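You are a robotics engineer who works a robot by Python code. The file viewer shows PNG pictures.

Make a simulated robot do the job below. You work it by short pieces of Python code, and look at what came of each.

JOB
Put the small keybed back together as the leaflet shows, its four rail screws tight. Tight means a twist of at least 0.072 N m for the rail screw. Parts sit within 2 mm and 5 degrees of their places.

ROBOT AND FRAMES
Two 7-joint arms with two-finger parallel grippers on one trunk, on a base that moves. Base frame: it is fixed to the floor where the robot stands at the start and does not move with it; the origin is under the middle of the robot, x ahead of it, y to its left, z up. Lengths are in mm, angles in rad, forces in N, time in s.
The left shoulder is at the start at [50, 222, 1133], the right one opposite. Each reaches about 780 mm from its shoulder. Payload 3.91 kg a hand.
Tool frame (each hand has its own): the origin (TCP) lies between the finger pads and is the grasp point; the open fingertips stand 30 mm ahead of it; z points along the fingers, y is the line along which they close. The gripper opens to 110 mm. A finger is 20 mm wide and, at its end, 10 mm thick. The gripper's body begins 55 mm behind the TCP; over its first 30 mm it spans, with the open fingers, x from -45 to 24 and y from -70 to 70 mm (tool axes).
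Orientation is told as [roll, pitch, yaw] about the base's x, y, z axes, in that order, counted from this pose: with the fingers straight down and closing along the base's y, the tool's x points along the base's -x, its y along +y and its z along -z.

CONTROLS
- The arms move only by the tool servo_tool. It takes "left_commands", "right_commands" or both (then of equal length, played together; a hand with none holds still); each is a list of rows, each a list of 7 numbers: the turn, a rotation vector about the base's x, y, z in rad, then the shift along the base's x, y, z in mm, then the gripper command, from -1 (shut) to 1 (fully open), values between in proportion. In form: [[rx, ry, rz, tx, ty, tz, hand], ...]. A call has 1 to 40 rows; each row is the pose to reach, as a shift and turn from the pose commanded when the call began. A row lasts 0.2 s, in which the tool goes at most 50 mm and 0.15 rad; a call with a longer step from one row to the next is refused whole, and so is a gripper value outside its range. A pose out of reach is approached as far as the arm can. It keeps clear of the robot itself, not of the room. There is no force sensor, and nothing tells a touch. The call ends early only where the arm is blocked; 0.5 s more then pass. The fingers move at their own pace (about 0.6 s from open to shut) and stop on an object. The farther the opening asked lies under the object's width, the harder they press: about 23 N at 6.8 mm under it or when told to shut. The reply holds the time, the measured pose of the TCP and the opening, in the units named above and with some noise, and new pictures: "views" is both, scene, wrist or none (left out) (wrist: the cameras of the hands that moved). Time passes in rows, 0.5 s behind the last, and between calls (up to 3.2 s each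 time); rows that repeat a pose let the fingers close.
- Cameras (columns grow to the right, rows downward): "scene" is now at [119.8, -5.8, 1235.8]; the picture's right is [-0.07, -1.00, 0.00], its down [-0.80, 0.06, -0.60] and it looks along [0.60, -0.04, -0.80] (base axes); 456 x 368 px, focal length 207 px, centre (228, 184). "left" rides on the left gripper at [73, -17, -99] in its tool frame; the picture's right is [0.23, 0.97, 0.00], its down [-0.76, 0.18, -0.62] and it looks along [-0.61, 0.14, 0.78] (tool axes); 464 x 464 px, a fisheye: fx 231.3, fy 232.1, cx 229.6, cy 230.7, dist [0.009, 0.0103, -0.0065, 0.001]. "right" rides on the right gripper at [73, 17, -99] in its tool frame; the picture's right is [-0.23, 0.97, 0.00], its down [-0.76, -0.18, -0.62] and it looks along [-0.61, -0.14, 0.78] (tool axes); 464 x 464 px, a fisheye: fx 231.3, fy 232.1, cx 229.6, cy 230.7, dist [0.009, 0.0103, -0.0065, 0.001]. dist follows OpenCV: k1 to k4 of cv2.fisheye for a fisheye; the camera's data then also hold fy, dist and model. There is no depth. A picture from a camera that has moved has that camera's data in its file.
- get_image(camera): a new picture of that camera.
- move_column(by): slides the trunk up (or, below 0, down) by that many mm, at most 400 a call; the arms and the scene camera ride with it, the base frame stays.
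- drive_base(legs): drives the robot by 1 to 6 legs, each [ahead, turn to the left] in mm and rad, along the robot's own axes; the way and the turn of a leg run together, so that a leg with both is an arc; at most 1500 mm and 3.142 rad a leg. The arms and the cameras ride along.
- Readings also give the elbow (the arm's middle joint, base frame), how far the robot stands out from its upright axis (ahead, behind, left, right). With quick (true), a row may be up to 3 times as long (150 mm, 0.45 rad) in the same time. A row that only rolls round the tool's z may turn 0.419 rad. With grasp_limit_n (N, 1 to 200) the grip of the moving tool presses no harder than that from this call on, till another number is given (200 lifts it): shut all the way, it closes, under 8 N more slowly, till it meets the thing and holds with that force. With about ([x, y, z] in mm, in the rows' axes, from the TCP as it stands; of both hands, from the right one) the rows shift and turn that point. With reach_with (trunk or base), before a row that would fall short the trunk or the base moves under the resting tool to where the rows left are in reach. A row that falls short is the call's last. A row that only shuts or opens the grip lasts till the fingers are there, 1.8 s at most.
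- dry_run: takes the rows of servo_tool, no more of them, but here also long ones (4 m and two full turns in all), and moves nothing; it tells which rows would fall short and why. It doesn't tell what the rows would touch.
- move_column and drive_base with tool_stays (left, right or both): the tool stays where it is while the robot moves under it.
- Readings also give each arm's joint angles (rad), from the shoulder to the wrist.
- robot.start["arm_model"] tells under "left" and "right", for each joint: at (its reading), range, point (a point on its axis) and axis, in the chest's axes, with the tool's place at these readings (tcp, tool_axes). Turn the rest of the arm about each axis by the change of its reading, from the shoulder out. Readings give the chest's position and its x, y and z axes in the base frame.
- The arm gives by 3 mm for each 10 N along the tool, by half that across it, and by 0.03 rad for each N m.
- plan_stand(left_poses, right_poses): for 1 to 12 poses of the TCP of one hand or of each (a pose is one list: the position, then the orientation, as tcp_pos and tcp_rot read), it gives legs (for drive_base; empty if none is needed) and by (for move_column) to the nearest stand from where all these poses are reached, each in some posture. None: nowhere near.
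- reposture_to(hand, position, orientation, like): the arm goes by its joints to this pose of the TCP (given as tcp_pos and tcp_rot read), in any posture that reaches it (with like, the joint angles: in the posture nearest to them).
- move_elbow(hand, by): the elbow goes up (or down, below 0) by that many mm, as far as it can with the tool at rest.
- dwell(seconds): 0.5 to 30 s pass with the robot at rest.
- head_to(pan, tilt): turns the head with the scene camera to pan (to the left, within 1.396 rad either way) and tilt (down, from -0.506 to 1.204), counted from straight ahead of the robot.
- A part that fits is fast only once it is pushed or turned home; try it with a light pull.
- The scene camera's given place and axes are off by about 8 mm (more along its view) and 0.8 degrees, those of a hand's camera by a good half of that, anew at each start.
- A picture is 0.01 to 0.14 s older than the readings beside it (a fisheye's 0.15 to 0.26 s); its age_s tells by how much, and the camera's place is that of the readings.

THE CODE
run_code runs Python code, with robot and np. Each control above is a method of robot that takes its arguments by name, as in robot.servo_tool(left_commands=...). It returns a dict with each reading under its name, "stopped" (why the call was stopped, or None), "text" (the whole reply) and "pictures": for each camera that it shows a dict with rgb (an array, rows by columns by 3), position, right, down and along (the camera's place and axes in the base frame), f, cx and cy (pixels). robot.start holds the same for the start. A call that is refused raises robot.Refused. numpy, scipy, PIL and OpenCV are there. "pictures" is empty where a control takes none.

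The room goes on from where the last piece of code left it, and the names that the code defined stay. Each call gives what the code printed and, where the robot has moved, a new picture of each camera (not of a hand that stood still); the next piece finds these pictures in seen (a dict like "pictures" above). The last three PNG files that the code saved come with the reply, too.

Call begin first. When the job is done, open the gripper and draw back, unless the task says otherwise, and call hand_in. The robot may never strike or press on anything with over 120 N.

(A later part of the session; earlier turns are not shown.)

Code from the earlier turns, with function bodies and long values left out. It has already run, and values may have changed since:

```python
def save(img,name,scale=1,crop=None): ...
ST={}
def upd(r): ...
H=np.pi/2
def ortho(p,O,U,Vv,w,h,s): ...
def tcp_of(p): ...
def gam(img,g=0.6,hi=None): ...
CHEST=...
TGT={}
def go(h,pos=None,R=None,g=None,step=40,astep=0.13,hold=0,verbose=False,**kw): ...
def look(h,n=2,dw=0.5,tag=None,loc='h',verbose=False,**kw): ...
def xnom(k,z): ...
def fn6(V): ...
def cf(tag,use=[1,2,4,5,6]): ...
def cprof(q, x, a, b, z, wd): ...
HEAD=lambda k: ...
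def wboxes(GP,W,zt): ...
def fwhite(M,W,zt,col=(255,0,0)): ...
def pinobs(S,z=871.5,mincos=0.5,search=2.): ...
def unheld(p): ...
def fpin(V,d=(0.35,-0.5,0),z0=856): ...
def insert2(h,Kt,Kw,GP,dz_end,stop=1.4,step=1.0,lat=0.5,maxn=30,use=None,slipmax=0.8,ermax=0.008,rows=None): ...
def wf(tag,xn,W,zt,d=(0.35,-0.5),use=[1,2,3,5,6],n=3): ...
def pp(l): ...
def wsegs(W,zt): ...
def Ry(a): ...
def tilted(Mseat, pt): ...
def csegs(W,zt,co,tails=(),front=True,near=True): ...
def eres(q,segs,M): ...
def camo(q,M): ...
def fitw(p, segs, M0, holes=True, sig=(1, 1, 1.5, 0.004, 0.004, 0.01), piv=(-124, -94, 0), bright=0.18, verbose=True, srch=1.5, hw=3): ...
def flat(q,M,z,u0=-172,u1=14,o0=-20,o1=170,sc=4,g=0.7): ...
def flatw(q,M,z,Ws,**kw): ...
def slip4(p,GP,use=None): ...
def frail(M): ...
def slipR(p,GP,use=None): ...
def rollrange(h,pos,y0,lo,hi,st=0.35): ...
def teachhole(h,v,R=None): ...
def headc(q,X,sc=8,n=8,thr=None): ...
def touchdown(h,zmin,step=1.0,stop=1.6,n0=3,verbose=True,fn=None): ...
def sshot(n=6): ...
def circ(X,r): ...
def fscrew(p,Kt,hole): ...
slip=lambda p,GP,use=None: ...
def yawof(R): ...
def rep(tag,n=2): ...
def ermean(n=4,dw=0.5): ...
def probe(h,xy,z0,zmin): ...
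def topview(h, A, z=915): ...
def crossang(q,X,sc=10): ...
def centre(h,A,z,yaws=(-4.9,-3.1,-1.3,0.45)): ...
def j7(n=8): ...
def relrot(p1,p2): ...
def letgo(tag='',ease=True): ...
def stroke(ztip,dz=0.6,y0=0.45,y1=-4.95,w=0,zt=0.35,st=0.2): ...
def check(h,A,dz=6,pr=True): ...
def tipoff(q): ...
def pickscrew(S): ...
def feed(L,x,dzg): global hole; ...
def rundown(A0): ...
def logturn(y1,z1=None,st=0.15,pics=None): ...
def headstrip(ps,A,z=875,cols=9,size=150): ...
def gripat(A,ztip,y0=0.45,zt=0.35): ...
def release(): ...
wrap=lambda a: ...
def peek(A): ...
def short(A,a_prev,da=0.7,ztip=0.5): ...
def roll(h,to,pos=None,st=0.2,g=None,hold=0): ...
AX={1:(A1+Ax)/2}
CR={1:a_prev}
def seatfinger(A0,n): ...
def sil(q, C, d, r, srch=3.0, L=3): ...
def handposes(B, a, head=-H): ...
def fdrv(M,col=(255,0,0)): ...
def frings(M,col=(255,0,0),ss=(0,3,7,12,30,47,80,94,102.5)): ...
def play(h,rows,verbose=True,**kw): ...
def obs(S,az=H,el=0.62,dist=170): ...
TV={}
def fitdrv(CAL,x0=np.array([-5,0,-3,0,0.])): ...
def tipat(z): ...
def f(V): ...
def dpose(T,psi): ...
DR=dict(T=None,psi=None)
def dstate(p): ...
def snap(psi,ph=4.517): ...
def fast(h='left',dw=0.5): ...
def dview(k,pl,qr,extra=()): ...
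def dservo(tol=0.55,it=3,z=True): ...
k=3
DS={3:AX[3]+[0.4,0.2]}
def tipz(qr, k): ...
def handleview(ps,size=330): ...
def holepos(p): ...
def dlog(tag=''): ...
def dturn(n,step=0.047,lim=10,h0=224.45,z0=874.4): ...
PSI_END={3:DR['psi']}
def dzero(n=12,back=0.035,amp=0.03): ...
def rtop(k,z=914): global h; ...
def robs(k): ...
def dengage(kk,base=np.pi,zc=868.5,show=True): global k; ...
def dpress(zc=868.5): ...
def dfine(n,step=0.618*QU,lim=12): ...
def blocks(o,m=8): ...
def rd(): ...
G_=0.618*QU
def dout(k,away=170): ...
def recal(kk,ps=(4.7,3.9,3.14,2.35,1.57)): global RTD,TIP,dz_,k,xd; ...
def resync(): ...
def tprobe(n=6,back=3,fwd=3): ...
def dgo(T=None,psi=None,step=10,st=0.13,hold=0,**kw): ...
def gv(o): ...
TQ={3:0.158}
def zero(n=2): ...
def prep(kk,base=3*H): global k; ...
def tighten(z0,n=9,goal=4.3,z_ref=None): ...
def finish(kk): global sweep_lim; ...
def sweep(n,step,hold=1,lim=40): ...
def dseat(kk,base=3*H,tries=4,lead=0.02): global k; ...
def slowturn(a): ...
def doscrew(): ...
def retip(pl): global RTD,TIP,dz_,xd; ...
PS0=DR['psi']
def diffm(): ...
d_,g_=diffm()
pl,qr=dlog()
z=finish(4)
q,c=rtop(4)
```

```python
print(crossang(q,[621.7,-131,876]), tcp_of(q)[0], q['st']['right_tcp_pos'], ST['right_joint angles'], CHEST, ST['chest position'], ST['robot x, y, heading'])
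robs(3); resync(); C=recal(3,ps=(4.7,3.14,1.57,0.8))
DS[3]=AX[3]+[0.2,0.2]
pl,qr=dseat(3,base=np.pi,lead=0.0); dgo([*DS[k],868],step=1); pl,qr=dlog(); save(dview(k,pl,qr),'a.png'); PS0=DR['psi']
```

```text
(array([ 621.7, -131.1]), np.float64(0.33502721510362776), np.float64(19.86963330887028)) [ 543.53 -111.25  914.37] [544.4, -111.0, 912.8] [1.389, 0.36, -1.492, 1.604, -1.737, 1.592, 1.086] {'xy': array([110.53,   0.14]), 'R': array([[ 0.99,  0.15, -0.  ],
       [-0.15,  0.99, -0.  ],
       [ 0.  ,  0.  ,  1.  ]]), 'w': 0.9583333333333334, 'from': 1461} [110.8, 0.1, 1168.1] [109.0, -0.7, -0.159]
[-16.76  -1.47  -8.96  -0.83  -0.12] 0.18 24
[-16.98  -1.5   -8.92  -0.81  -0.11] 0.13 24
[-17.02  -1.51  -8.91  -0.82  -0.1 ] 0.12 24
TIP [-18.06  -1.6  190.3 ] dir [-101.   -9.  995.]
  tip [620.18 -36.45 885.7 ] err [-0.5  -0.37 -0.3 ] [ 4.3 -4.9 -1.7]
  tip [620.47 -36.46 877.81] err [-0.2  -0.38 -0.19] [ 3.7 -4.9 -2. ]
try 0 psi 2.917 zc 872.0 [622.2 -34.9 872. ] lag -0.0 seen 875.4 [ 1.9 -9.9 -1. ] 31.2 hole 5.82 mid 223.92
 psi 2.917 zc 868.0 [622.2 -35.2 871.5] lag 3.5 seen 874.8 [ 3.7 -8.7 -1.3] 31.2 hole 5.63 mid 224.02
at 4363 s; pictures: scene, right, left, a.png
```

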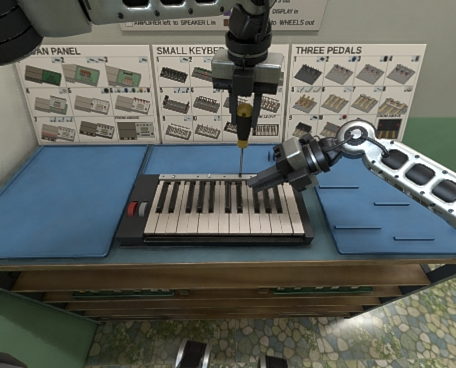

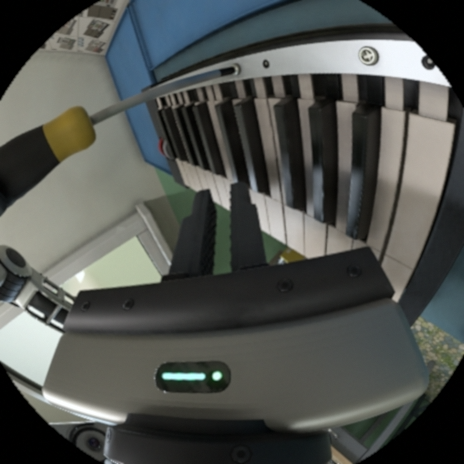

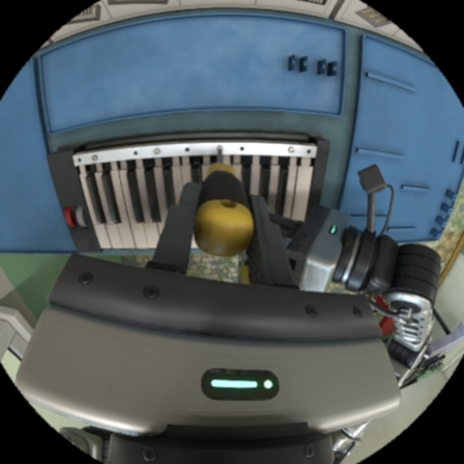

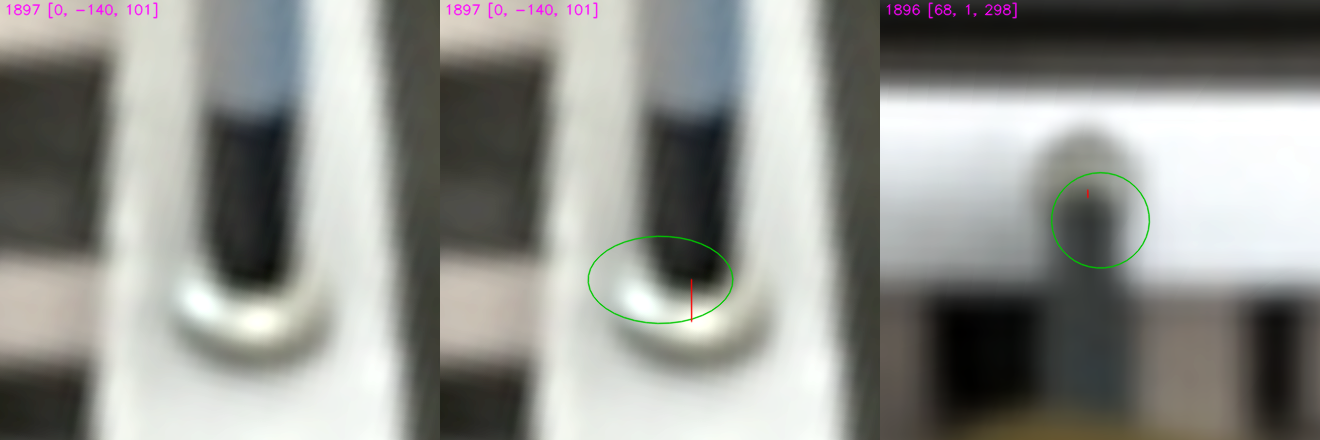

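```python
AX_OLD={kk:AX[kk].copy() for kk in AX}
for kk in AX: AX[kk]=AX[kk]+[1.8,1.0]; DS[kk]=AX[kk]+[0.2,0.1]
dgo([*DS[3],867.5],step=1); pl,qr=dlog()
slowturn(0.4); d_,g_=diffm(); pl,qr=dlog(); save(dview(k,pl,qr),'a.png')
```

```text
psi 2.917 zc 867.5 [621.8 -34.6 871.1] lag 3.6 seen 874.1 [ 3.9 -2.8 -0.2] 31.2 hole 5.86 mid 223.93
 psi 2.717 zc 867.5 [622.6 -35.  871.8] lag 4.3 seen 873.8 [ 6.6 -5.8  5.8] 31.2 hole 5.86 mid 223.92
 psi 2.517 zc 867.5 [622.8 -35.5 871.2] lag 3.7 seen 873.8 [ 3.3 -1.3  4.4] 31.2 hole 5.23 mid 223.98
psi 2.512->2.447 give 4.63 / 4.83 [6 4 2 3 4 5 6 6 7 4 4 4 5] tilt [ 2.4 -4. ] tip [622.6 -35.7 870.8] w 31.25
psi 2.452->2.517 give -2.57 / -2.46 [ 1 -4  0 -5 -2 -3 -6 -4  1 -4 -1 -4 -3] tilt [ 2.2 -3.4] tip [622.5 -35.9 871. ] w 31.10
psi 2.503->2.447 give 2.78 / 3.79 [4 1 2 4 3] tilt [ 1.8 -2.2] tip [622.3 -35.9 870.7] w 31.10
psi 2.442->2.377 give 3.43 / 4.09 [ 7 -1  4  3  6  7  3  4  1  4  2  1  2] tilt [ 0.5 -4. ] tip [622.5 -35.7 870.8] w 31.10
  turned 0.54: loaded-back 6.76  -> twist 0.115 .. 0.159 Nm
 psi 2.377 zc 867.5 [622.1 -36.2 871.5] lag 4.0 seen 873.8 [ 0.4 -1.6  1.3] 31.1 hole 5.40 mid 223.94
at 4393 s; pictures: scene, left, a.png
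```

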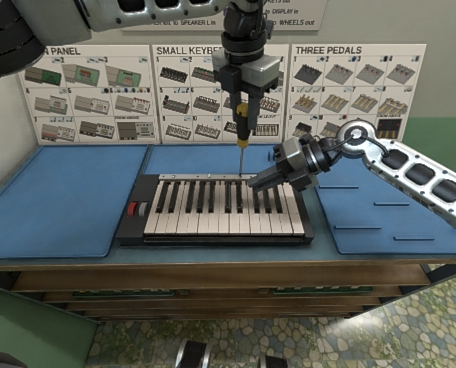

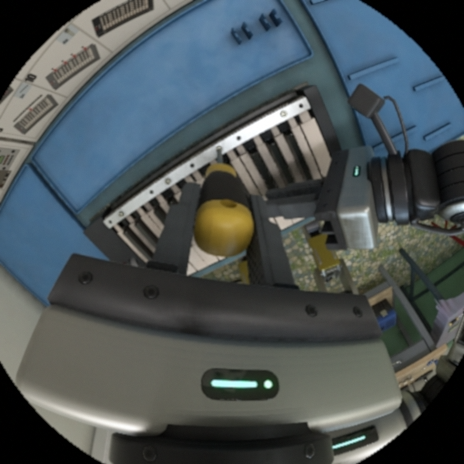

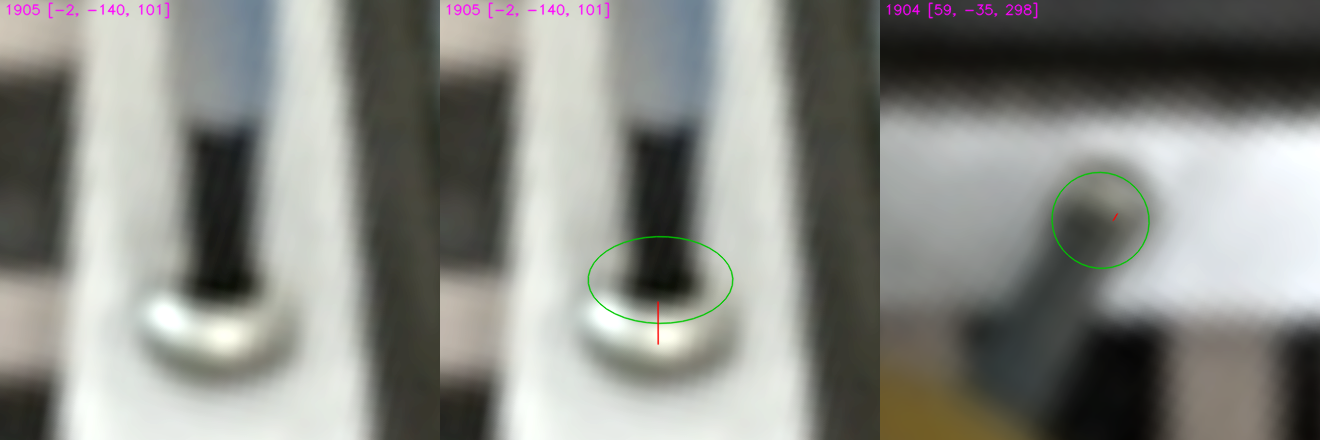

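```python
slowturn(0.15); d_,g_=diffm(); pl,qr=dlog()
z=finish(3); print('twist %.3f'%((g_-z[0])/30)); TQ[3]=(g_-z[0])/30
dout(3); q,c=rtop(3); TV[3].append(q); print('driver ended at',PSI_END[3]-H); CR[3]=c[1]; AX[3]=c[0]
h='right'; q2=topview('right',AX[2],914); c2=crossang(q2,[*AX[2],876]); print('screw 2',c2,CR[2],AX[2]); go('right',TGT['right'][0]+[0,0,15]); h='left'
save(np.hstack([gam(ortho(x,[AX[kk][0]+8,AX[kk][1]+8,876],[0,-1,0],[-1,0,0],16,16,16),1.0) for kk,x in((2,q2),(3,TV[3][-2]),(3,q))]),'a.png')
```

```text
psi 2.227 zc 867.5 [622.2 -36.1 871.6] lag 4.1 seen 873.8 [-1.2 -2.7  2.6] 31.1 hole 5.41 mid 223.92
psi 2.222->2.157 give 5.03 / 5.25 [4 4 6 7 5 5 4 2 6 8 4 5 5] tilt [ 0.5 -2.9] tip [622.  -35.9 870.8] w 31.10
psi 2.163->2.227 give -0.92 / -1.49 [ 1  1 -4  3 -3  0 -5  2 -3  3 -2  0 -5] tilt [-1.  -2.6] tip [621.9 -36.4 870.6] w 31.10
psi 2.213->2.157 give 2.13 / 3.78 [1 2 1 6 1] tilt [ 0.2 -3.5] tip [622.  -36.1 870.9] w 31.10
psi 2.152->2.087 give 6.40 / 7.51 [ 8 10  8 10  6  6  3  4  4  8 10  4  3] tilt [ 1.1 -3. ] tip [621.8 -36.2 870.8] w 31.10
  turned 0.83: loaded-back 7.26  -> twist 0.132 .. 0.175 Nm
 psi 2.087 zc 867.5 [622.8 -35.9 871. ] lag 3.5 seen 873.7 [ 1.4 -3.3  2.2] 31.1 hole 5.33 mid 223.93
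psi 2.093->2.157 give -2.82 / -2.63 [ 0 -5 -1 -6 -3 -2 -7 -1  2 -3 -2 -7 -2] tilt [0.2 1.7] tip [621.5 -36.5 881.8] w 31.10
psi 2.152->2.087 give -0.40 / 0.30 [ 3 -1 -4  1 -2  3  0 -1 -4  2 -4  2 -1] tilt [ 1.1 -0.8] tip [621.6 -35.3 882. ] w 31.10
psi 2.093->2.157 give -3.06 / -3.19 [-2 -2 -7 -3 -2 -7 -1  1 -2 -2 -7 -4  0] tilt [ 1.5 -2.7] tip [622.1 -36.1 881.8] w 31.10
psi 2.152->2.087 give -1.01 / -0.46 [-4  3 -4 -3  3 -4  3 -2 -4 -1 -1  4 -2] tilt [ 2.1 -1.2] tip [622.  -36.2 882.2] w 31.10
FREE cw -0.39 ccw -2.93
twist 0.215
screw 3 axis [621.67 -34.88] cross 0.633 q 20.1 before -0.225
driver ended at 0.5167028019665283
screw 2 (array([621.55,  48.87]), np.float64(-0.02477534080227069), np.float64(18.84868049247785)) -0.03623590277608791 [622.85  48.67]
at 4464 s; pictures: scene, right, left, a.png
```

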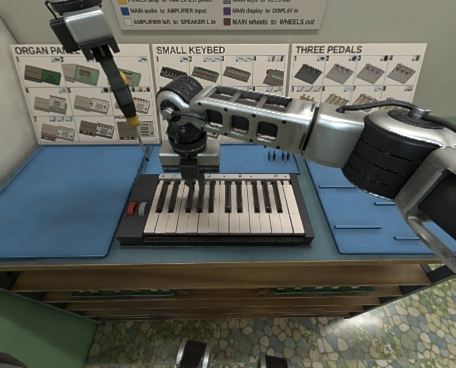

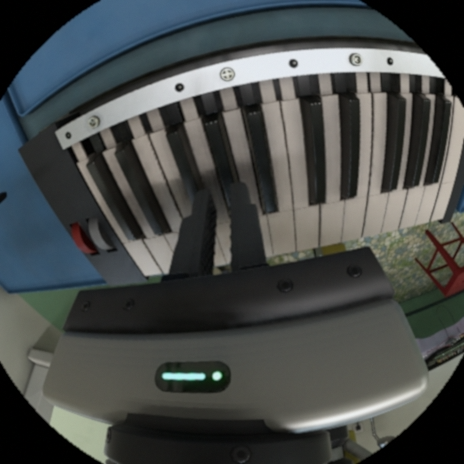

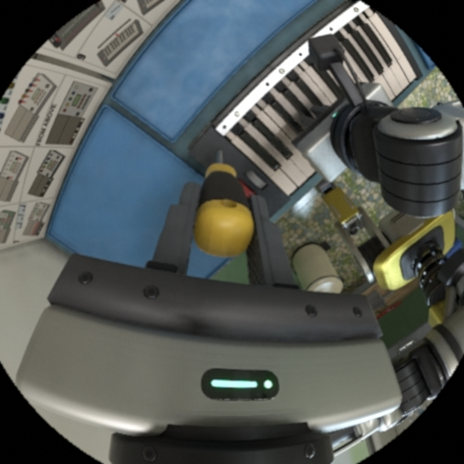

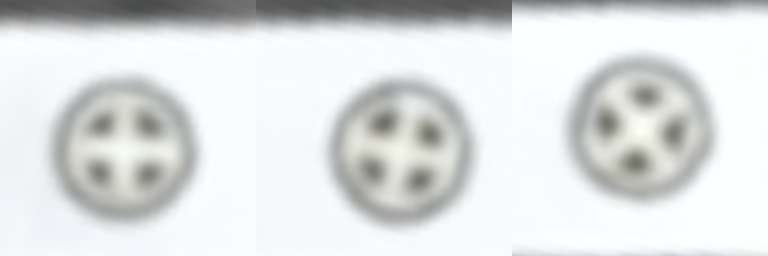

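```python
AX[2]=c2[0]; CR[2]=c2[1]; AX[1]=np.array([621.5,144.8]); AX[4]=np.array([621.7,-131.1])
for kk in AX: DS[kk]=AX[kk]+[0.3,0.0]
robs(2); resync(); C=recal(2,ps=(4.7,3.14,1.57,0.8))
pl,qr=dseat(2,base=np.pi,lead=0.0); dgo([*DS[k],867.5],step=1); pl,qr=dlog(); save(dview(k,pl,qr),'a.png'); PS0=DR['psi']
```

```text
[-18.24  -1.99  -9.54  -0.83  -0.51] 0.23 24
[-18.45  -2.07  -9.51  -0.82  -0.47] 0.24 24
[-18.46  -2.09  -9.54  -0.82  -0.46] 0.26 24
TIP [-19.61  -2.25 190.3 ] dir [-111.  -16.  994.]
  tip [621.97  48.03 886.69] err [ 0.12 -0.84  0.69] [ 0.3 -2.6 -0.7]
  tip [622.09  49.14 878.16] err [0.24 0.26 0.16] [-0.4 -2.9 -1.7]
try 0 psi 3.117 zc 872.0 [622.2  49.3 871.7] lag -0.3 seen 874.3 [-1.1 -2.8 -0.9] 31.1 hole 5.73 mid 223.91
 psi 3.117 zc 867.5 [622.7  49.4 872.2] lag 4.7 seen 874.8 [-0.3 -5.7  0.1] 31.1 hole 5.84 mid 223.84
at 4499 s; pictures: scene, right, left, a.png
```

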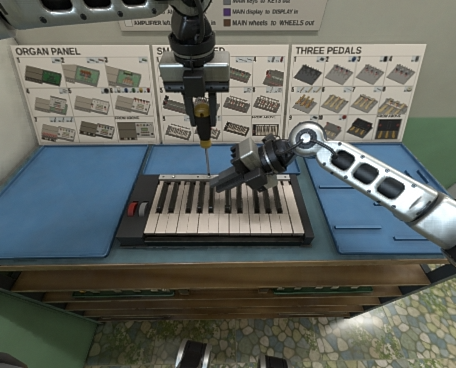

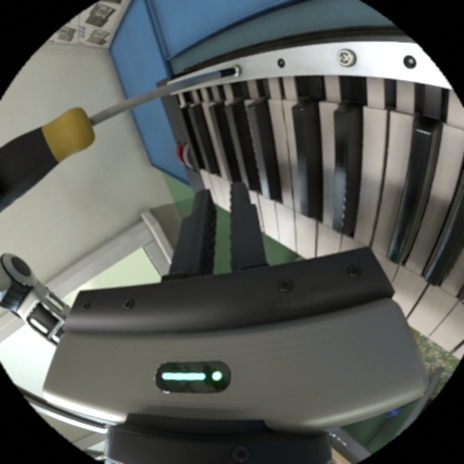

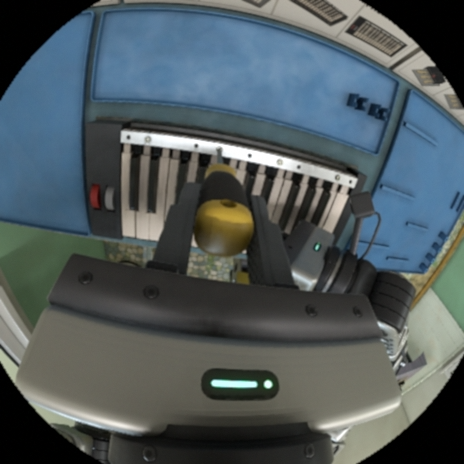

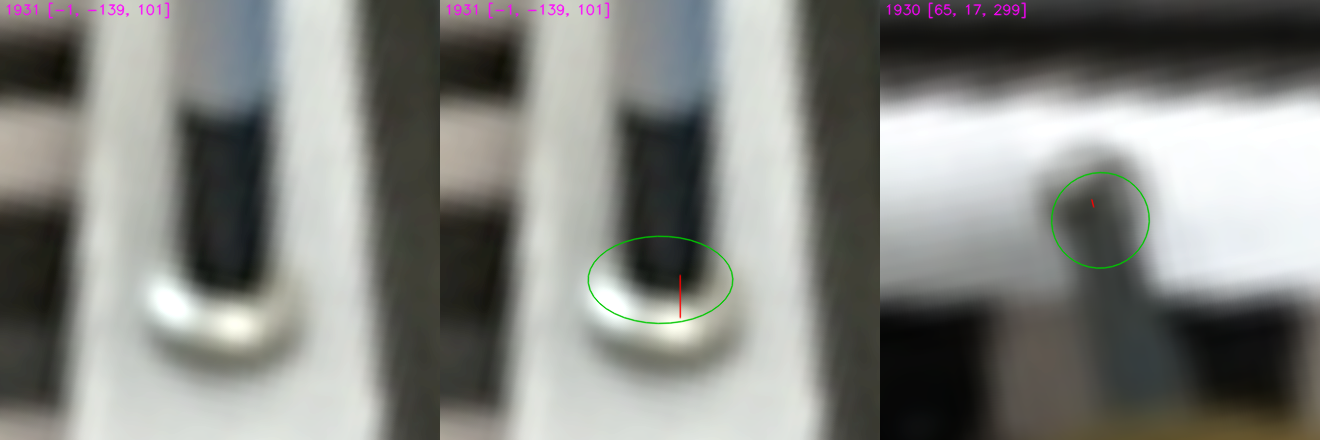

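```python
slowturn(0.4); d_,g_=diffm(); pl,qr=dlog(); save(dview(k,pl,qr),'b.png')
z=finish(2); print('twist %.3f'%((g_-z[0])/30)); TQ[2]=(g_-z[0])/30
dout(2); q,c=rtop(2); TV[2].append(q); print('driver ended at',PSI_END[2]-np.pi); CR[2]=c[1]; AX[2]=c[0]
h='right'; go('right',[545,88,924],[0,0,-np.pi],step=15); q1=look('right',n=6); h='left'; TV[1].append(q1)
save(np.hstack([gam(ortho(x,[AX[kk][0]+8,AX[kk][1]+8,875],[0,-1,0],[-1,0,0],16,16,20),1.0) for kk,x in((1,q1),(2,q2),(2,q))]),'a.png')
```

```text
psi 2.917 zc 867.5 [622.3  49.2 871.9] lag 4.4 seen 874.7 [ 1.8 -5.6  0.3] 31.1 hole 5.60 mid 223.93
 psi 2.717 zc 867.5 [623.   49.3 872.2] lag 4.7 seen 875.1 [-2.1 -5.9  6.3] 31.1 hole 5.34 mid 224.00
psi 2.711->2.647 give 1.64 / 2.02 [ 3  1  1  2  3  4  2 -1 -2  3  3  3  0] tilt [-0.8 -4.1] tip [622.   49.1 871.7] w 31.18
psi 2.652->2.717 give -3.55 / -3.83 [-3  0 -6 -2 -1 -5 -3 -6 -5 -2 -5 -5 -3] tilt [-0.6 -5.9] tip [622.5  49.2 871.7] w 31.30
psi 2.703->2.647 give 2.84 / 2.52 [0 2 0 7 4] tilt [-2.  -5.9] tip [622.4  49.4 871.9] w 31.34
psi 2.642->2.577 give 2.72 / 2.70 [-1  3  2  1  2  6  5  0  6  2  1  4  3] tilt [-2.5 -6.2] tip [622.5  49.2 871.8] w 31.22
  turned 0.54: loaded-back 5.96  -> twist 0.089 .. 0.132 Nm
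 psi 2.577 zc 867.5 [622.9  49.5 871.1] lag 3.6 seen 875.1 [-3.  -5.9  2.4] 31.3 hole 5.34 mid 224.00
psi 2.582->2.647 give -3.81 / -2.84 [-4  1 -6 -5 -1 -6 -1 -8 -4 -1 -6 -1 -8] tilt [-2.1  2.5] tip [620.9  49.1 881.8] w 31.30
psi 2.642->2.577 give -2.04 / -1.82 [-3  3 -1 -5  1 -3 -4 -6  0 -3  2 -1 -7] tilt [-2.  -0.1] tip [621.2  49.1 881.2] w 31.30
psi 2.582->2.647 give -1.83 / -2.44 [-1 -7 -3  2 -4 -1  3 -3 -1 -6 -2  3 -3] tilt [-0.  -0.3] tip [621.3  49.7 881.6] w 31.30
psi 2.642->2.577 give -1.13 / -1.19 [ 3 -5  2  0 -4  2 -1 -5  1 -3  2 -1 -6] tilt [0.8 0.6] tip [621.6  50.  881.9] w 31.32
FREE cw -1.54 ccw -2.73
twist 0.127
screw 2 axis [622.15  48.17] cross -0.426 q 19.7 before -0.025
driver ended at -0.5645026688022736
at 4567 s; pictures: scene, right, left, b.png, a.png
```

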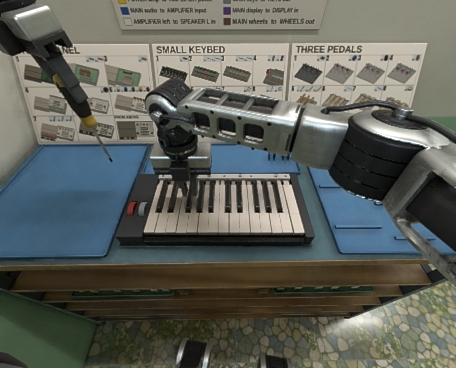

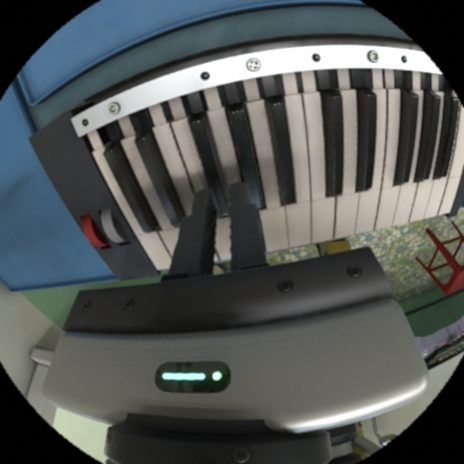

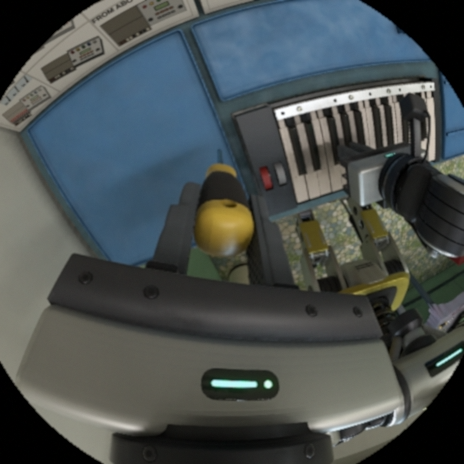

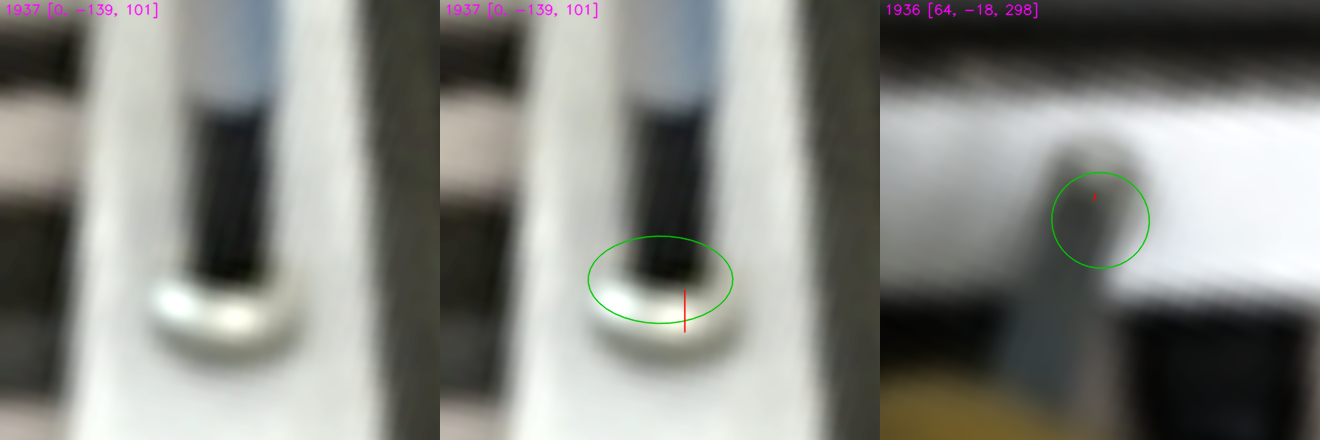

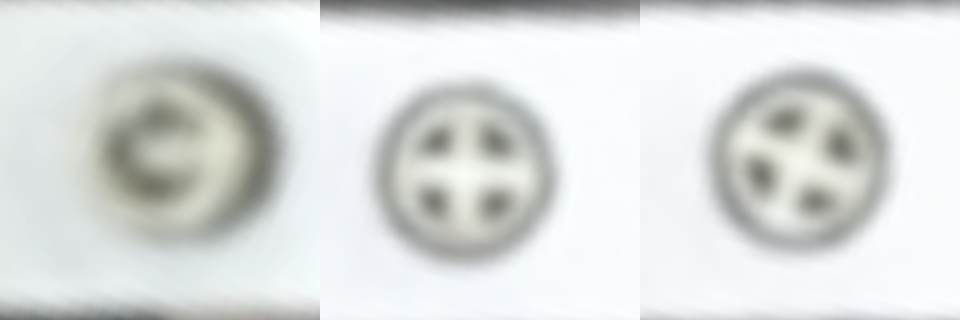

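```python
AX[1]=np.array([621.9,144.6]); DS[1]=AX[1]+[0.3,0.0]
robs(1); resync(); C=recal(1,ps=(4.7,3.14,1.57,0.8))
k=1; dgo(psi=np.pi+CR[1]); dgo([*DS[1],886],step=8); dservo(); dgo([*DS[1],879],step=2); dservo(tol=0.5)
pl=look('left',n=4); qr=look('right',n=4,dw=0); im1=dview(k,pl,qr)
pl,qr=dseat(1,base=np.pi,lead=0.0); dgo([*DS[k],869],step=1); pl,qr=dlog(); save(np.vstack([im1,dview(k,pl,qr)]),'a.png'); PS0=DR['psi']
```

```text
[-18.99  -1.81 -10.03  -0.88  -0.15] 0.15 24
[-19.04  -1.83 -10.05  -0.95  -0.12] 0.18 24
[-19.03  -1.81 -10.07  -0.94  -0.12] 0.18 24
TIP [-20.18  -1.92 190.3 ] dir [-111.  -11.  994.]
  tip [622.27 144.4  885.89] err [ 0.07 -0.2  -0.11] [-2.6  0.4  1.5]
  tip [622.66 144.87 878.69] err [ 0.46  0.27 -0.31] [-2.1 -0.2  1.6]
  tip [622.   144.17 886.38] err [-0.2  -0.43  0.38] [-2.6  0.1  1.8]
  tip [622.37 144.35 877.67] err [ 0.17 -0.25 -0.33] [-2.8  1.1  2.1]
try 0 psi 3.172 zc 872.0 [621.9 144.6 872.6] lag 0.6 seen 875.9 [1.9 1.5 1.2] 31.4 hole 5.54 mid 223.83
 psi 3.172 zc 869.0 [621.9 144.7 871.2] lag 2.2 seen 874.9 [0.1 0.3 2. ] 31.4 hole 5.64 mid 223.83
at 4610 s; pictures: scene, right, left, a.png
```

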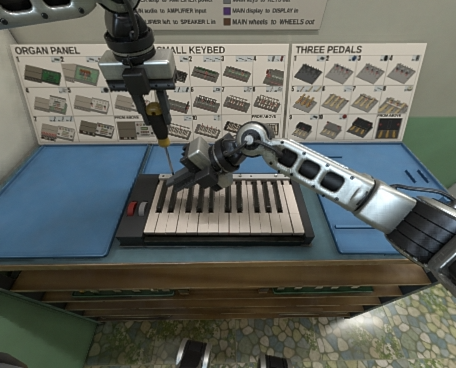

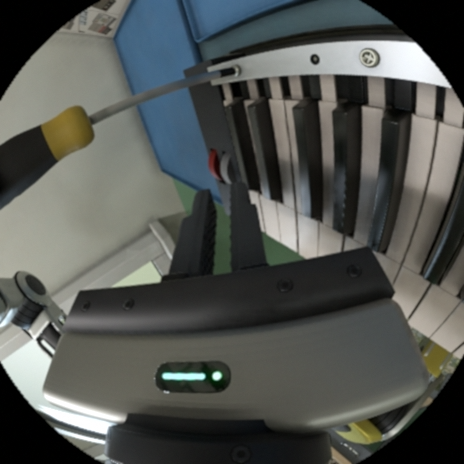

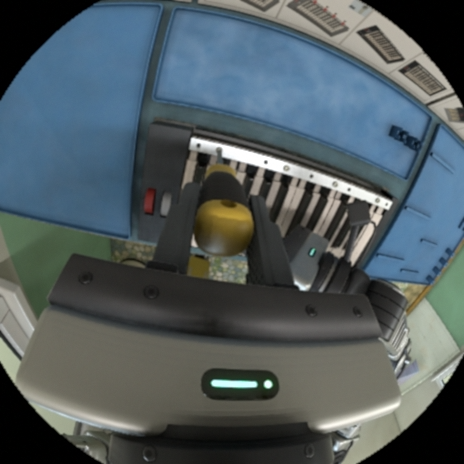

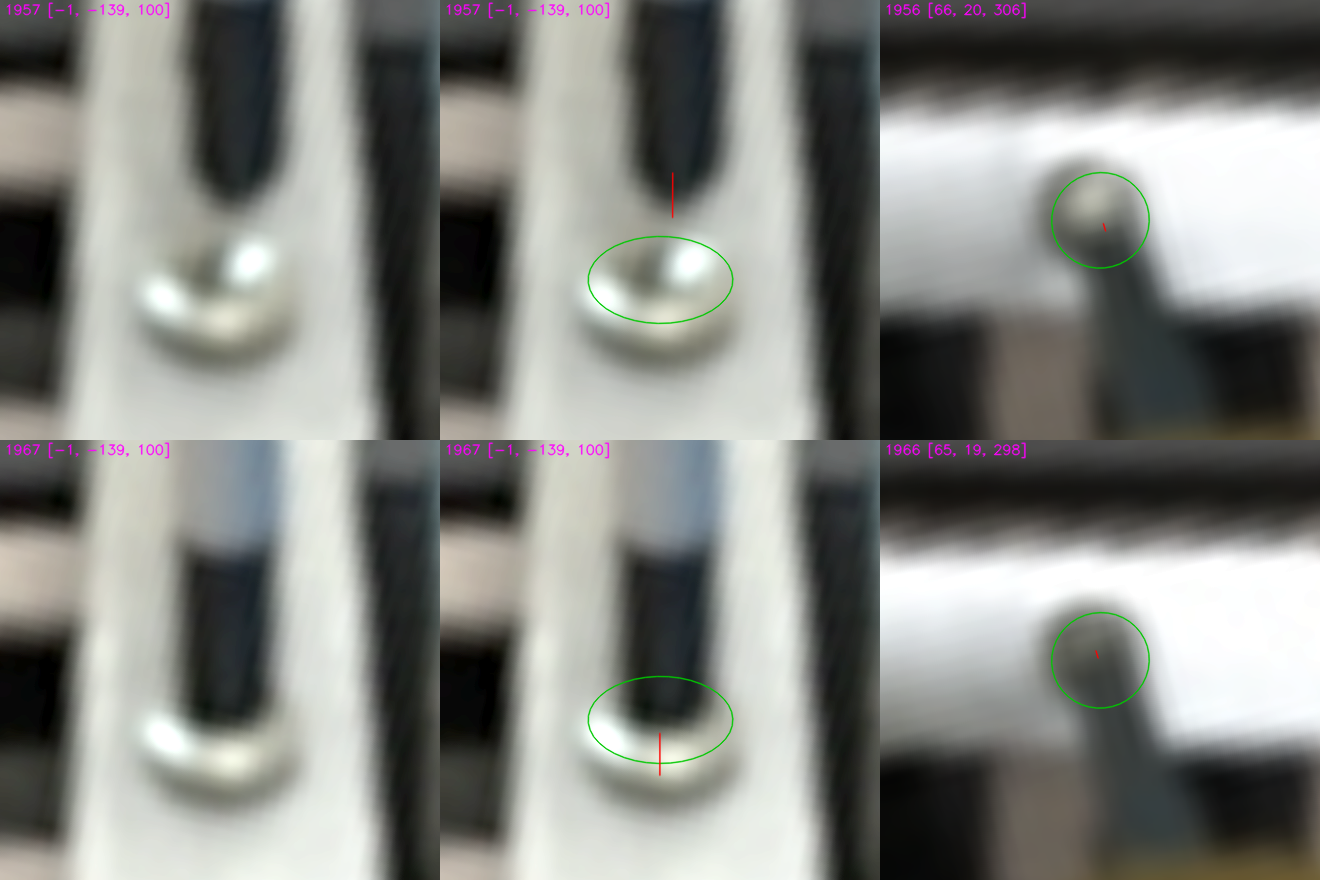

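```python
def diffm2():
    A=sweep(13,-G_); sweep(1,2*G_); B=sweep(13,G_); sweep(3,-5*G_); sweep(2,-G_); A4=sweep(13,-G_)
    d=(gv(A)+gv(A4))/2-gv(B); print('  turned %.2f zc %.1f: loaded %.2f back %.2f diff %.2f  -> twist %.3f .. %.3f Nm'%(PS0-DR['psi'],DR['T'][2],(gv(A)+gv(A4))/2,gv(B),d,(d-3.3)/30,(d-2.0)/30)); return d,(gv(A)+gv(A4))/2
slowturn(0.17); R1=diffm2(); dlog()
dgo([*DS[k],865.5],step=1); dlog(); R2=diffm2(); dlog()
dgo([*DS[k],869],step=1); dlog(); R3=diffm2(); pl,qr=dlog(); save(dview(k,pl,qr),'a.png')
```

```text
psi 3.002 zc 869.0 [622.5 145.5 871.2] lag 2.2 seen 875.0 [3.3 1.5 7.3] 31.4 hole 5.43 mid 223.95
psi 2.996->2.932 give 5.25 / 5.64 [3 8 5 4 7 6 4 0 4 7 6 5 9] tilt [ 2.8 -1.9] tip [622.3 145.3 871.4] w 31.40
psi 2.942->2.942 give -3.26 / -1.10 [-3] tilt [ 3.7 -1.2] tip [622.8 145.3 871.7] w 31.40
psi 2.948->3.012 give -1.50 / -0.72 [-3  2 -3  1 -4 -3  1 -4 -1  3 -1 -1 -6] tilt [ 2.9 -1.6] tip [622.9 145.  871.2] w 31.40
psi 2.985->2.932 give 3.43 / 4.36 [3 2 5] tilt [2.2 0.1] tip [622.7 144.9 871.3] w 31.40
psi 2.926->2.921 give 1.66 / 2.31 [4 0] tilt [-0.3 -3. ] tip [622.9 145.3 871.6] w 31.40
psi 2.916->2.851 give 3.05 / 3.25 [ 4  1  0  5  5  1 -2  3  3  7  6  1  5] tilt [ 2.1 -3.1] tip [622.7 145.1 871.3] w 31.40
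  turned 0.32 zc 869.0: loaded 4.30 back -1.11 diff 5.41  -> twist 0.070 .. 0.114 Nm
 psi 2.851 zc 869.0 [622.8 144.5 871.5] lag 2.5 seen 875.0 [ 1.5 -3.9  4.9] 31.4 hole 5.82 mid 224.03
 psi 2.851 zc 865.5 [623.1 144.5 871.7] lag 6.2 seen 875.2 [ 3.3 -4.9  6. ] 31.4 hole 5.78 mid 223.98
psi 2.846->2.781 give 3.96 / 4.77 [5 7 3 0 6 3 0 5 7 7 4 1 4] tilt [ 2.  -5.9] tip [623.7 144.3 871.8] w 31.30
psi 2.792->2.792 give -1.77 / -1.67 [-2] tilt [ 1.7 -6.4] tip [623.7 144.1 872. ] w 31.30
psi 2.797->2.862 give -2.73 / -2.26 [-2 -6 -1 -1 -5 -3 -3 -1 -2 -5 -1 -1 -5] tilt [ 0.4 -8. ] tip [624.1 144.3 872. ] w 31.30
psi 2.835->2.781 give 5.78 / 7.87 [5 5 7] tilt [ 1.7 -7.1] tip [624.5 144.4 871.4] w 31.30
psi 2.776->2.771 give 5.81 / 6.71 [5 6] tilt [-0.9 -7.6] tip [623.4 144.  871.5] w 31.30
psi 2.765->2.701 give 3.31 / 3.86 [2 1 3 4 2 5 3 5 5 1 4 3 5] tilt [-1.7 -6.1] tip [623.7 144.  871.6] w 31.30
  turned 0.47 zc 865.5: loaded 3.98 back -2.49 diff 6.47  -> twist 0.106 .. 0.149 Nm
 psi 2.701 zc 865.5 [624.2 143.9 871.5] lag 6.0 seen 875.4 [-2.9 -5.5  4. ] 31.3 hole 6.14 mid 224.11
 psi 2.701 zc 869.0 [624.1 144.2 871.6] lag 2.6 seen 874.9 [-0.3 -2.9  2.9] 31.3 hole 6.09 mid 224.09
psi 2.695->2.631 give 4.53 / 4.60 [2 6 5 7 7 7 5 2 1 0 5 5 6] tilt [-2.1 -6.8] tip [623.8 143.8 871.5] w 31.30
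psi 2.642->2.642 give -2.52 / -2.41 [-3] tilt [-1.  -5.7] tip [623.8 143.8 871.5] w 31.30
psi 2.647->2.711 give -3.84 / -3.12 [-1 -8 -6 -2 -7 -2 -1 -7 -3  0 -5 -5 -4] tilt [-2.1 -5.3] tip [623.5 143.8 871.3] w 31.30
psi 2.685->2.631 give 3.82 / 4.57 [1 5 6] tilt [-5.6 -4.8] tip [624.2 143.8 871.2] w 31.30
psi 2.625->2.620 give 7.50 / 6.01 [6 9] tilt [-3.5 -4.9] tip [624.2 143.9 871. ] w 31.30
psi 2.615->2.550 give 3.20 / 4.15 [2 3 0 5 7 6 4 0 5 3 1 4 2] tilt [-2.7 -6.4] tip [623.9 143.8 871.2] w 31.30
  turned 0.62 zc 869.0: loaded 4.12 back -3.48 diff 7.60  -> twist 0.143 .. 0.187 Nm
 psi 2.550 zc 869.0 [624.1 143.5 871.2] lag 2.2 seen 875.1 [ -1.2 -10.1   1.1] 31.3 hole 6.23 mid 224.02
at 4689 s; pictures: scene, left, a.png
```

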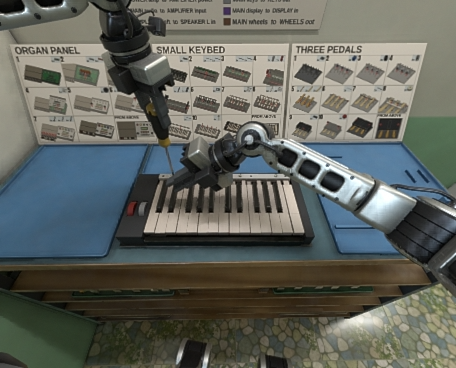

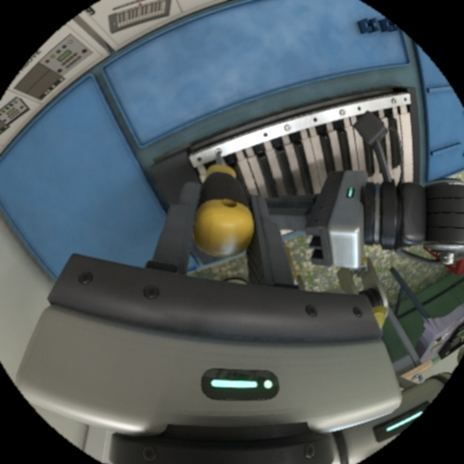

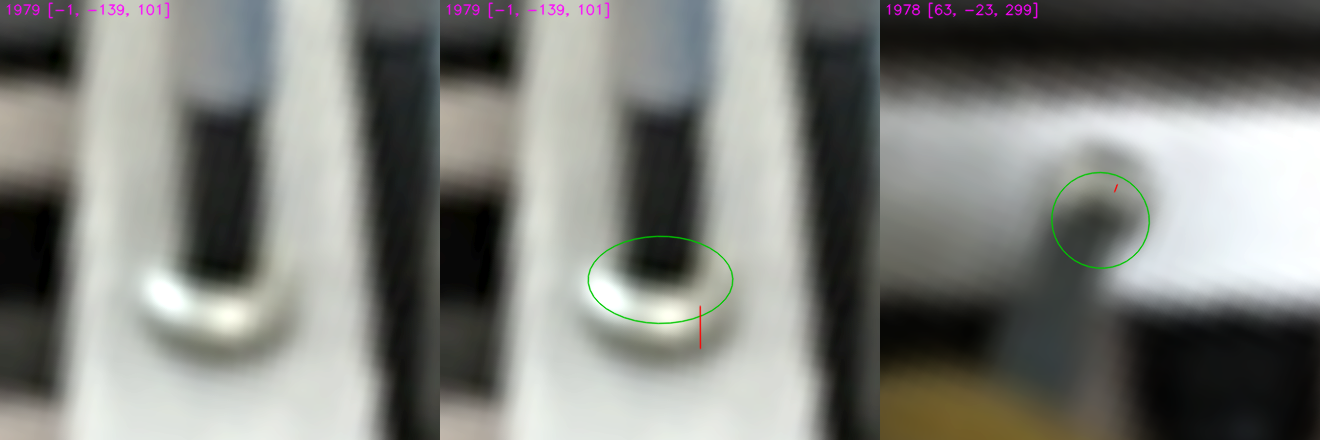

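```python
retip(pl)
for rep in range(2):
    dgo(psi=DR['psi']-0.03,st=0.03); out=[]; t0=ST['time_s']; a,b,T_=rd(); out.append((0,round(a[2],1),round(b[2],1),ST['left_joint angles'][6]))
    for dt in(0.5,0.5,1,2,4):
        upd(robot.dwell(seconds=dt)); a,b,T_=rd(); out.append((round(ST['time_s']-t0,1),round(a[2],1),round(b[2],1),ST['left_joint angles'][6]))
    print([tuple(map(float,o)) for o in out])
pl,qr=dlog()
```

```text
tip shift [-1.97  0.18]
[(0.0, 3.9, 4.0, 0.363), (0.5, -0.1, 2.0, 0.361), (1.0, 1.9, 2.0, 0.361), (2.0, -0.1, 2.0, 0.361), (4.0, -1.1, 1.0, 0.36), (8.0, -1.1, 1.0, 0.36)]
[(0.0, 7.9, 9.6, 0.339), (0.5, 5.9, 7.6, 0.337), (1.0, 4.0, 5.6, 0.335), (2.0, 4.0, 5.6, 0.335), (4.0, 4.0, 5.6, 0.335), (8.0, 4.0, 3.6, 0.335)]
 psi 2.490 zc 869.0 [622.6 143.9 870.7] lag 1.7 seen 875.0 [ 2.4 -1.6  4.1] 31.3 hole 6.18 mid 224.04
at 4707 s; pictures: scene, left
```

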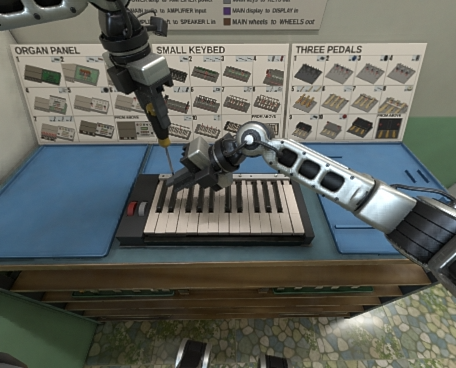

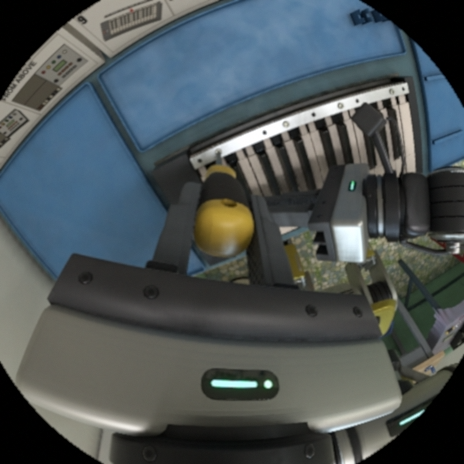

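```python
def relax(n=4,a_=0.03):
    out=[]
    for rep in range(n):
        dgo(psi=DR['psi']-a_,st=0.03); a,b,T_=rd(); j=ST['left_joint angles'][6]; upd(robot.dwell(seconds=3.5)); a2,b2,T_=rd(); out.append([a[2]-a2[2],b[2]-b2[2],1000*(j-ST['left_joint angles'][6])])
    out=np.array(out); print('  relax',out.round(1).tolist(),'mean',out.mean(0).round(2)); return out
RL1=relax(3)
PSI_END[1]=DR['psi']; print('turned',PS0-DR['psi']); dgo([*DS[1],874],step=2); dgo([*DS[1],882],step=2); upd(robot.dwell(seconds=2))
RF=relax(6)
```

```text
relax [[4.1, 4.0, 4.0], [2.9, 5.0, 5.0], [0.0, 1.3, 0.0]] mean [2.33 3.42 3.  ]
turned 0.7714267520000044
  relax [[0.0, -2.9, -2.0], [0.0, -2.0, -2.0], [0.0, -1.2, -1.0], [0.0, 0.0, 0.0], [0.0, -0.4, 0.0], [0.1, 0.0, 0.0]] mean [ 0.02 -1.08 -0.83]
at 4747 s; pictures: scene, left
```

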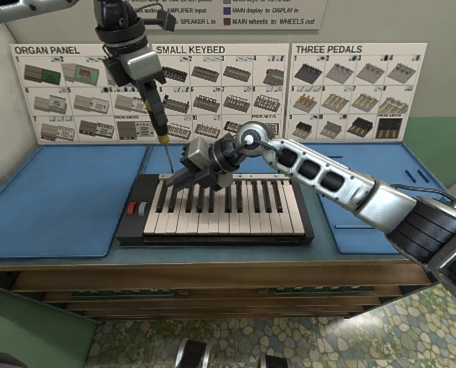

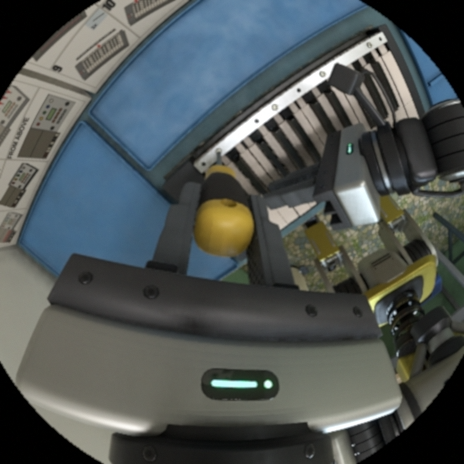

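```python
CR[1]=PSI_END[1]+0.12-H
pl,qr=dseat(1,base=H,lead=0.04); dgo([*DS[k],868.5],step=1); pl,qr=dlog(); save(dview(k,pl,qr),'a.png')
dgo(psi=PSI_END[1]+0.01,st=0.03); upd(robot.dwell(seconds=2))
RL2=relax(5,0.022); pl,qr=dlog()
```

```text
tip [622.31 144.3  886.05] err [ 0.11 -0.3   0.05] [ 1.5 -3.3 -3.8]
  tip [622.6  145.07 878.41] err [0.4  0.47 0.41] [ 0.3 -4.4 -2.3]
try 0 psi 2.480 zc 872.0 [622.5 144.2 872.1] lag 0.1 seen 875.3 [ 0.8 -3.6 -2.8] 31.2 hole 6.05 mid 224.07
 psi 2.480 zc 868.5 [623.3 144.8 870.7] lag 2.2 seen 874.3 [ 1.8 -4.8 -3.2] 31.2 hole 6.08 mid 224.03
  relax [[1.0, 2.0, 2.0], [2.0, 2.0, 1.0], [2.1, 2.0, 2.0], [0.2, 1.4, 2.0], [3.0, 3.3, 3.0]] mean [1.67 2.13 2.  ]
 psi 2.300 zc 868.5 [623.3 143.8 871.1] lag 2.6 seen 874.5 [-4.8 -6.  19.7] 31.2 hole 6.04 mid 223.94
at 4780 s; pictures: scene, left, a.png
```

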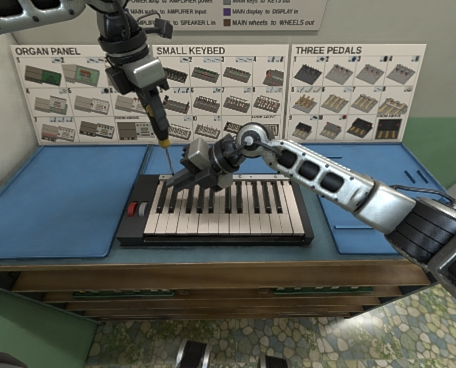

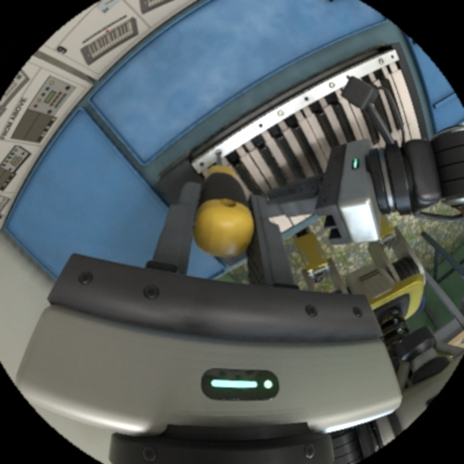

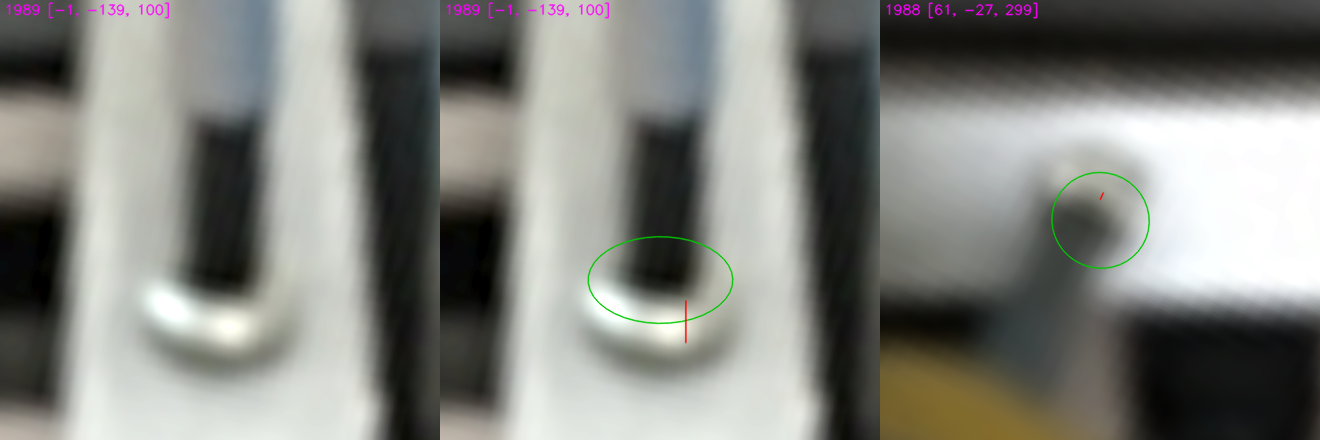

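```python
print(rd()); PSI_END[1]=DR['psi']
for i in range(6):
    dgo(psi=DR['psi']+0.012,st=0.03,hold=1); a,b,T_=rd(); print('%.3f'%DR['psi'],a.round(1),b.round(1),ST['left_joint angles'][6],ST['left_width'])
pl,qr=dlog()
```

```text
(array([-4.99, -5.72, 20.74]), array([-4.91, -6.03, 18.73]), array([622.98, 143.83, 871.02]))
2.312 [-5.  -5.8 10.7] [-5.5 -5.9  9.7] 0.148 31.2
2.324 [-4.1 -3.7 -1.4] [-4.4 -6.9  1.8] 0.154 31.2
2.336 [-0.6 -7.3  3.2] [ 0.2 -8.1  0.6] 0.171 31.2
2.348 [-0.5 -5.9  0.1] [-0.1 -6.8 -0.5] 0.18 31.2
2.360 [-1.2 -6.6 -0.9] [-1.2 -7.5  0.4] 0.194 31.2
2.372 [-0.4 -3.1 -3.1] [-1.7 -4.4 -1.8] 0.201 31.2
 psi 2.372 zc 868.5 [623.3 144.4 870.9] lag 2.4 seen 874.4 [ 0.9 -8.2 -2.1] 31.2 hole 6.05 mid 223.94
at 4784 s; pictures: scene
```

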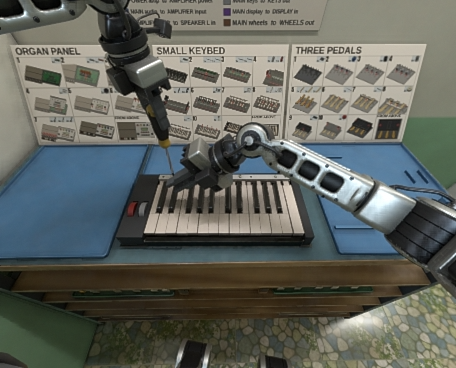

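```python
def home(z0,amax=1.3,step=0.0122,lim=11):
    p0=DR['psi']; L=[]
    while p0-DR['psi']<amax:
        dgo(psi=DR['psi']-step,st=0.03,hold=1); a,b,T_=rd(); g=(a[2]+b[2])/2-z0; L.append(g)
        if T_[2]>873.6: print('climbing',T_); break
        if g>lim:
            upd(robot.dwell(seconds=2.0)); a,b,T_=rd(); g2=(a[2]+b[2])/2-z0; print('  give %.1f, after 2 s %.1f'%(g,g2))
            if g2>lim-1: print(np.round(L).astype(int)); print('HOME at psi %.3f after %.2f'%(DR['psi'],p0-DR['psi'])); return True
    print(np.round(L).astype(int)); return False
def unload(kk):
    PSI_END[kk]=DR['psi']; dgo(psi=DR['psi']+0.02,st=0.03,hold=1); print('unloaded',rd()[0].round(1)); dgo([*DS[kk],874],step=2); dgo([*DS[kk],882],step=2)
okk=home(-1.5,amax=0.2); pl,qr=dlog(); unload(1)
```

```text
give 14.0, after 2 s 13.0
[ 4  5  7  6 14]
HOME at psi 2.311 after 0.06
 psi 2.311 zc 868.5 [622.9 143.9 870.7] lag 2.2 seen 874.4 [-0.8 -6.6 12.3] 31.2 hole 5.94 mid 224.01
unloaded [ 0.8 -5.9  2.2]
at 4792 s; pictures: scene, left
```

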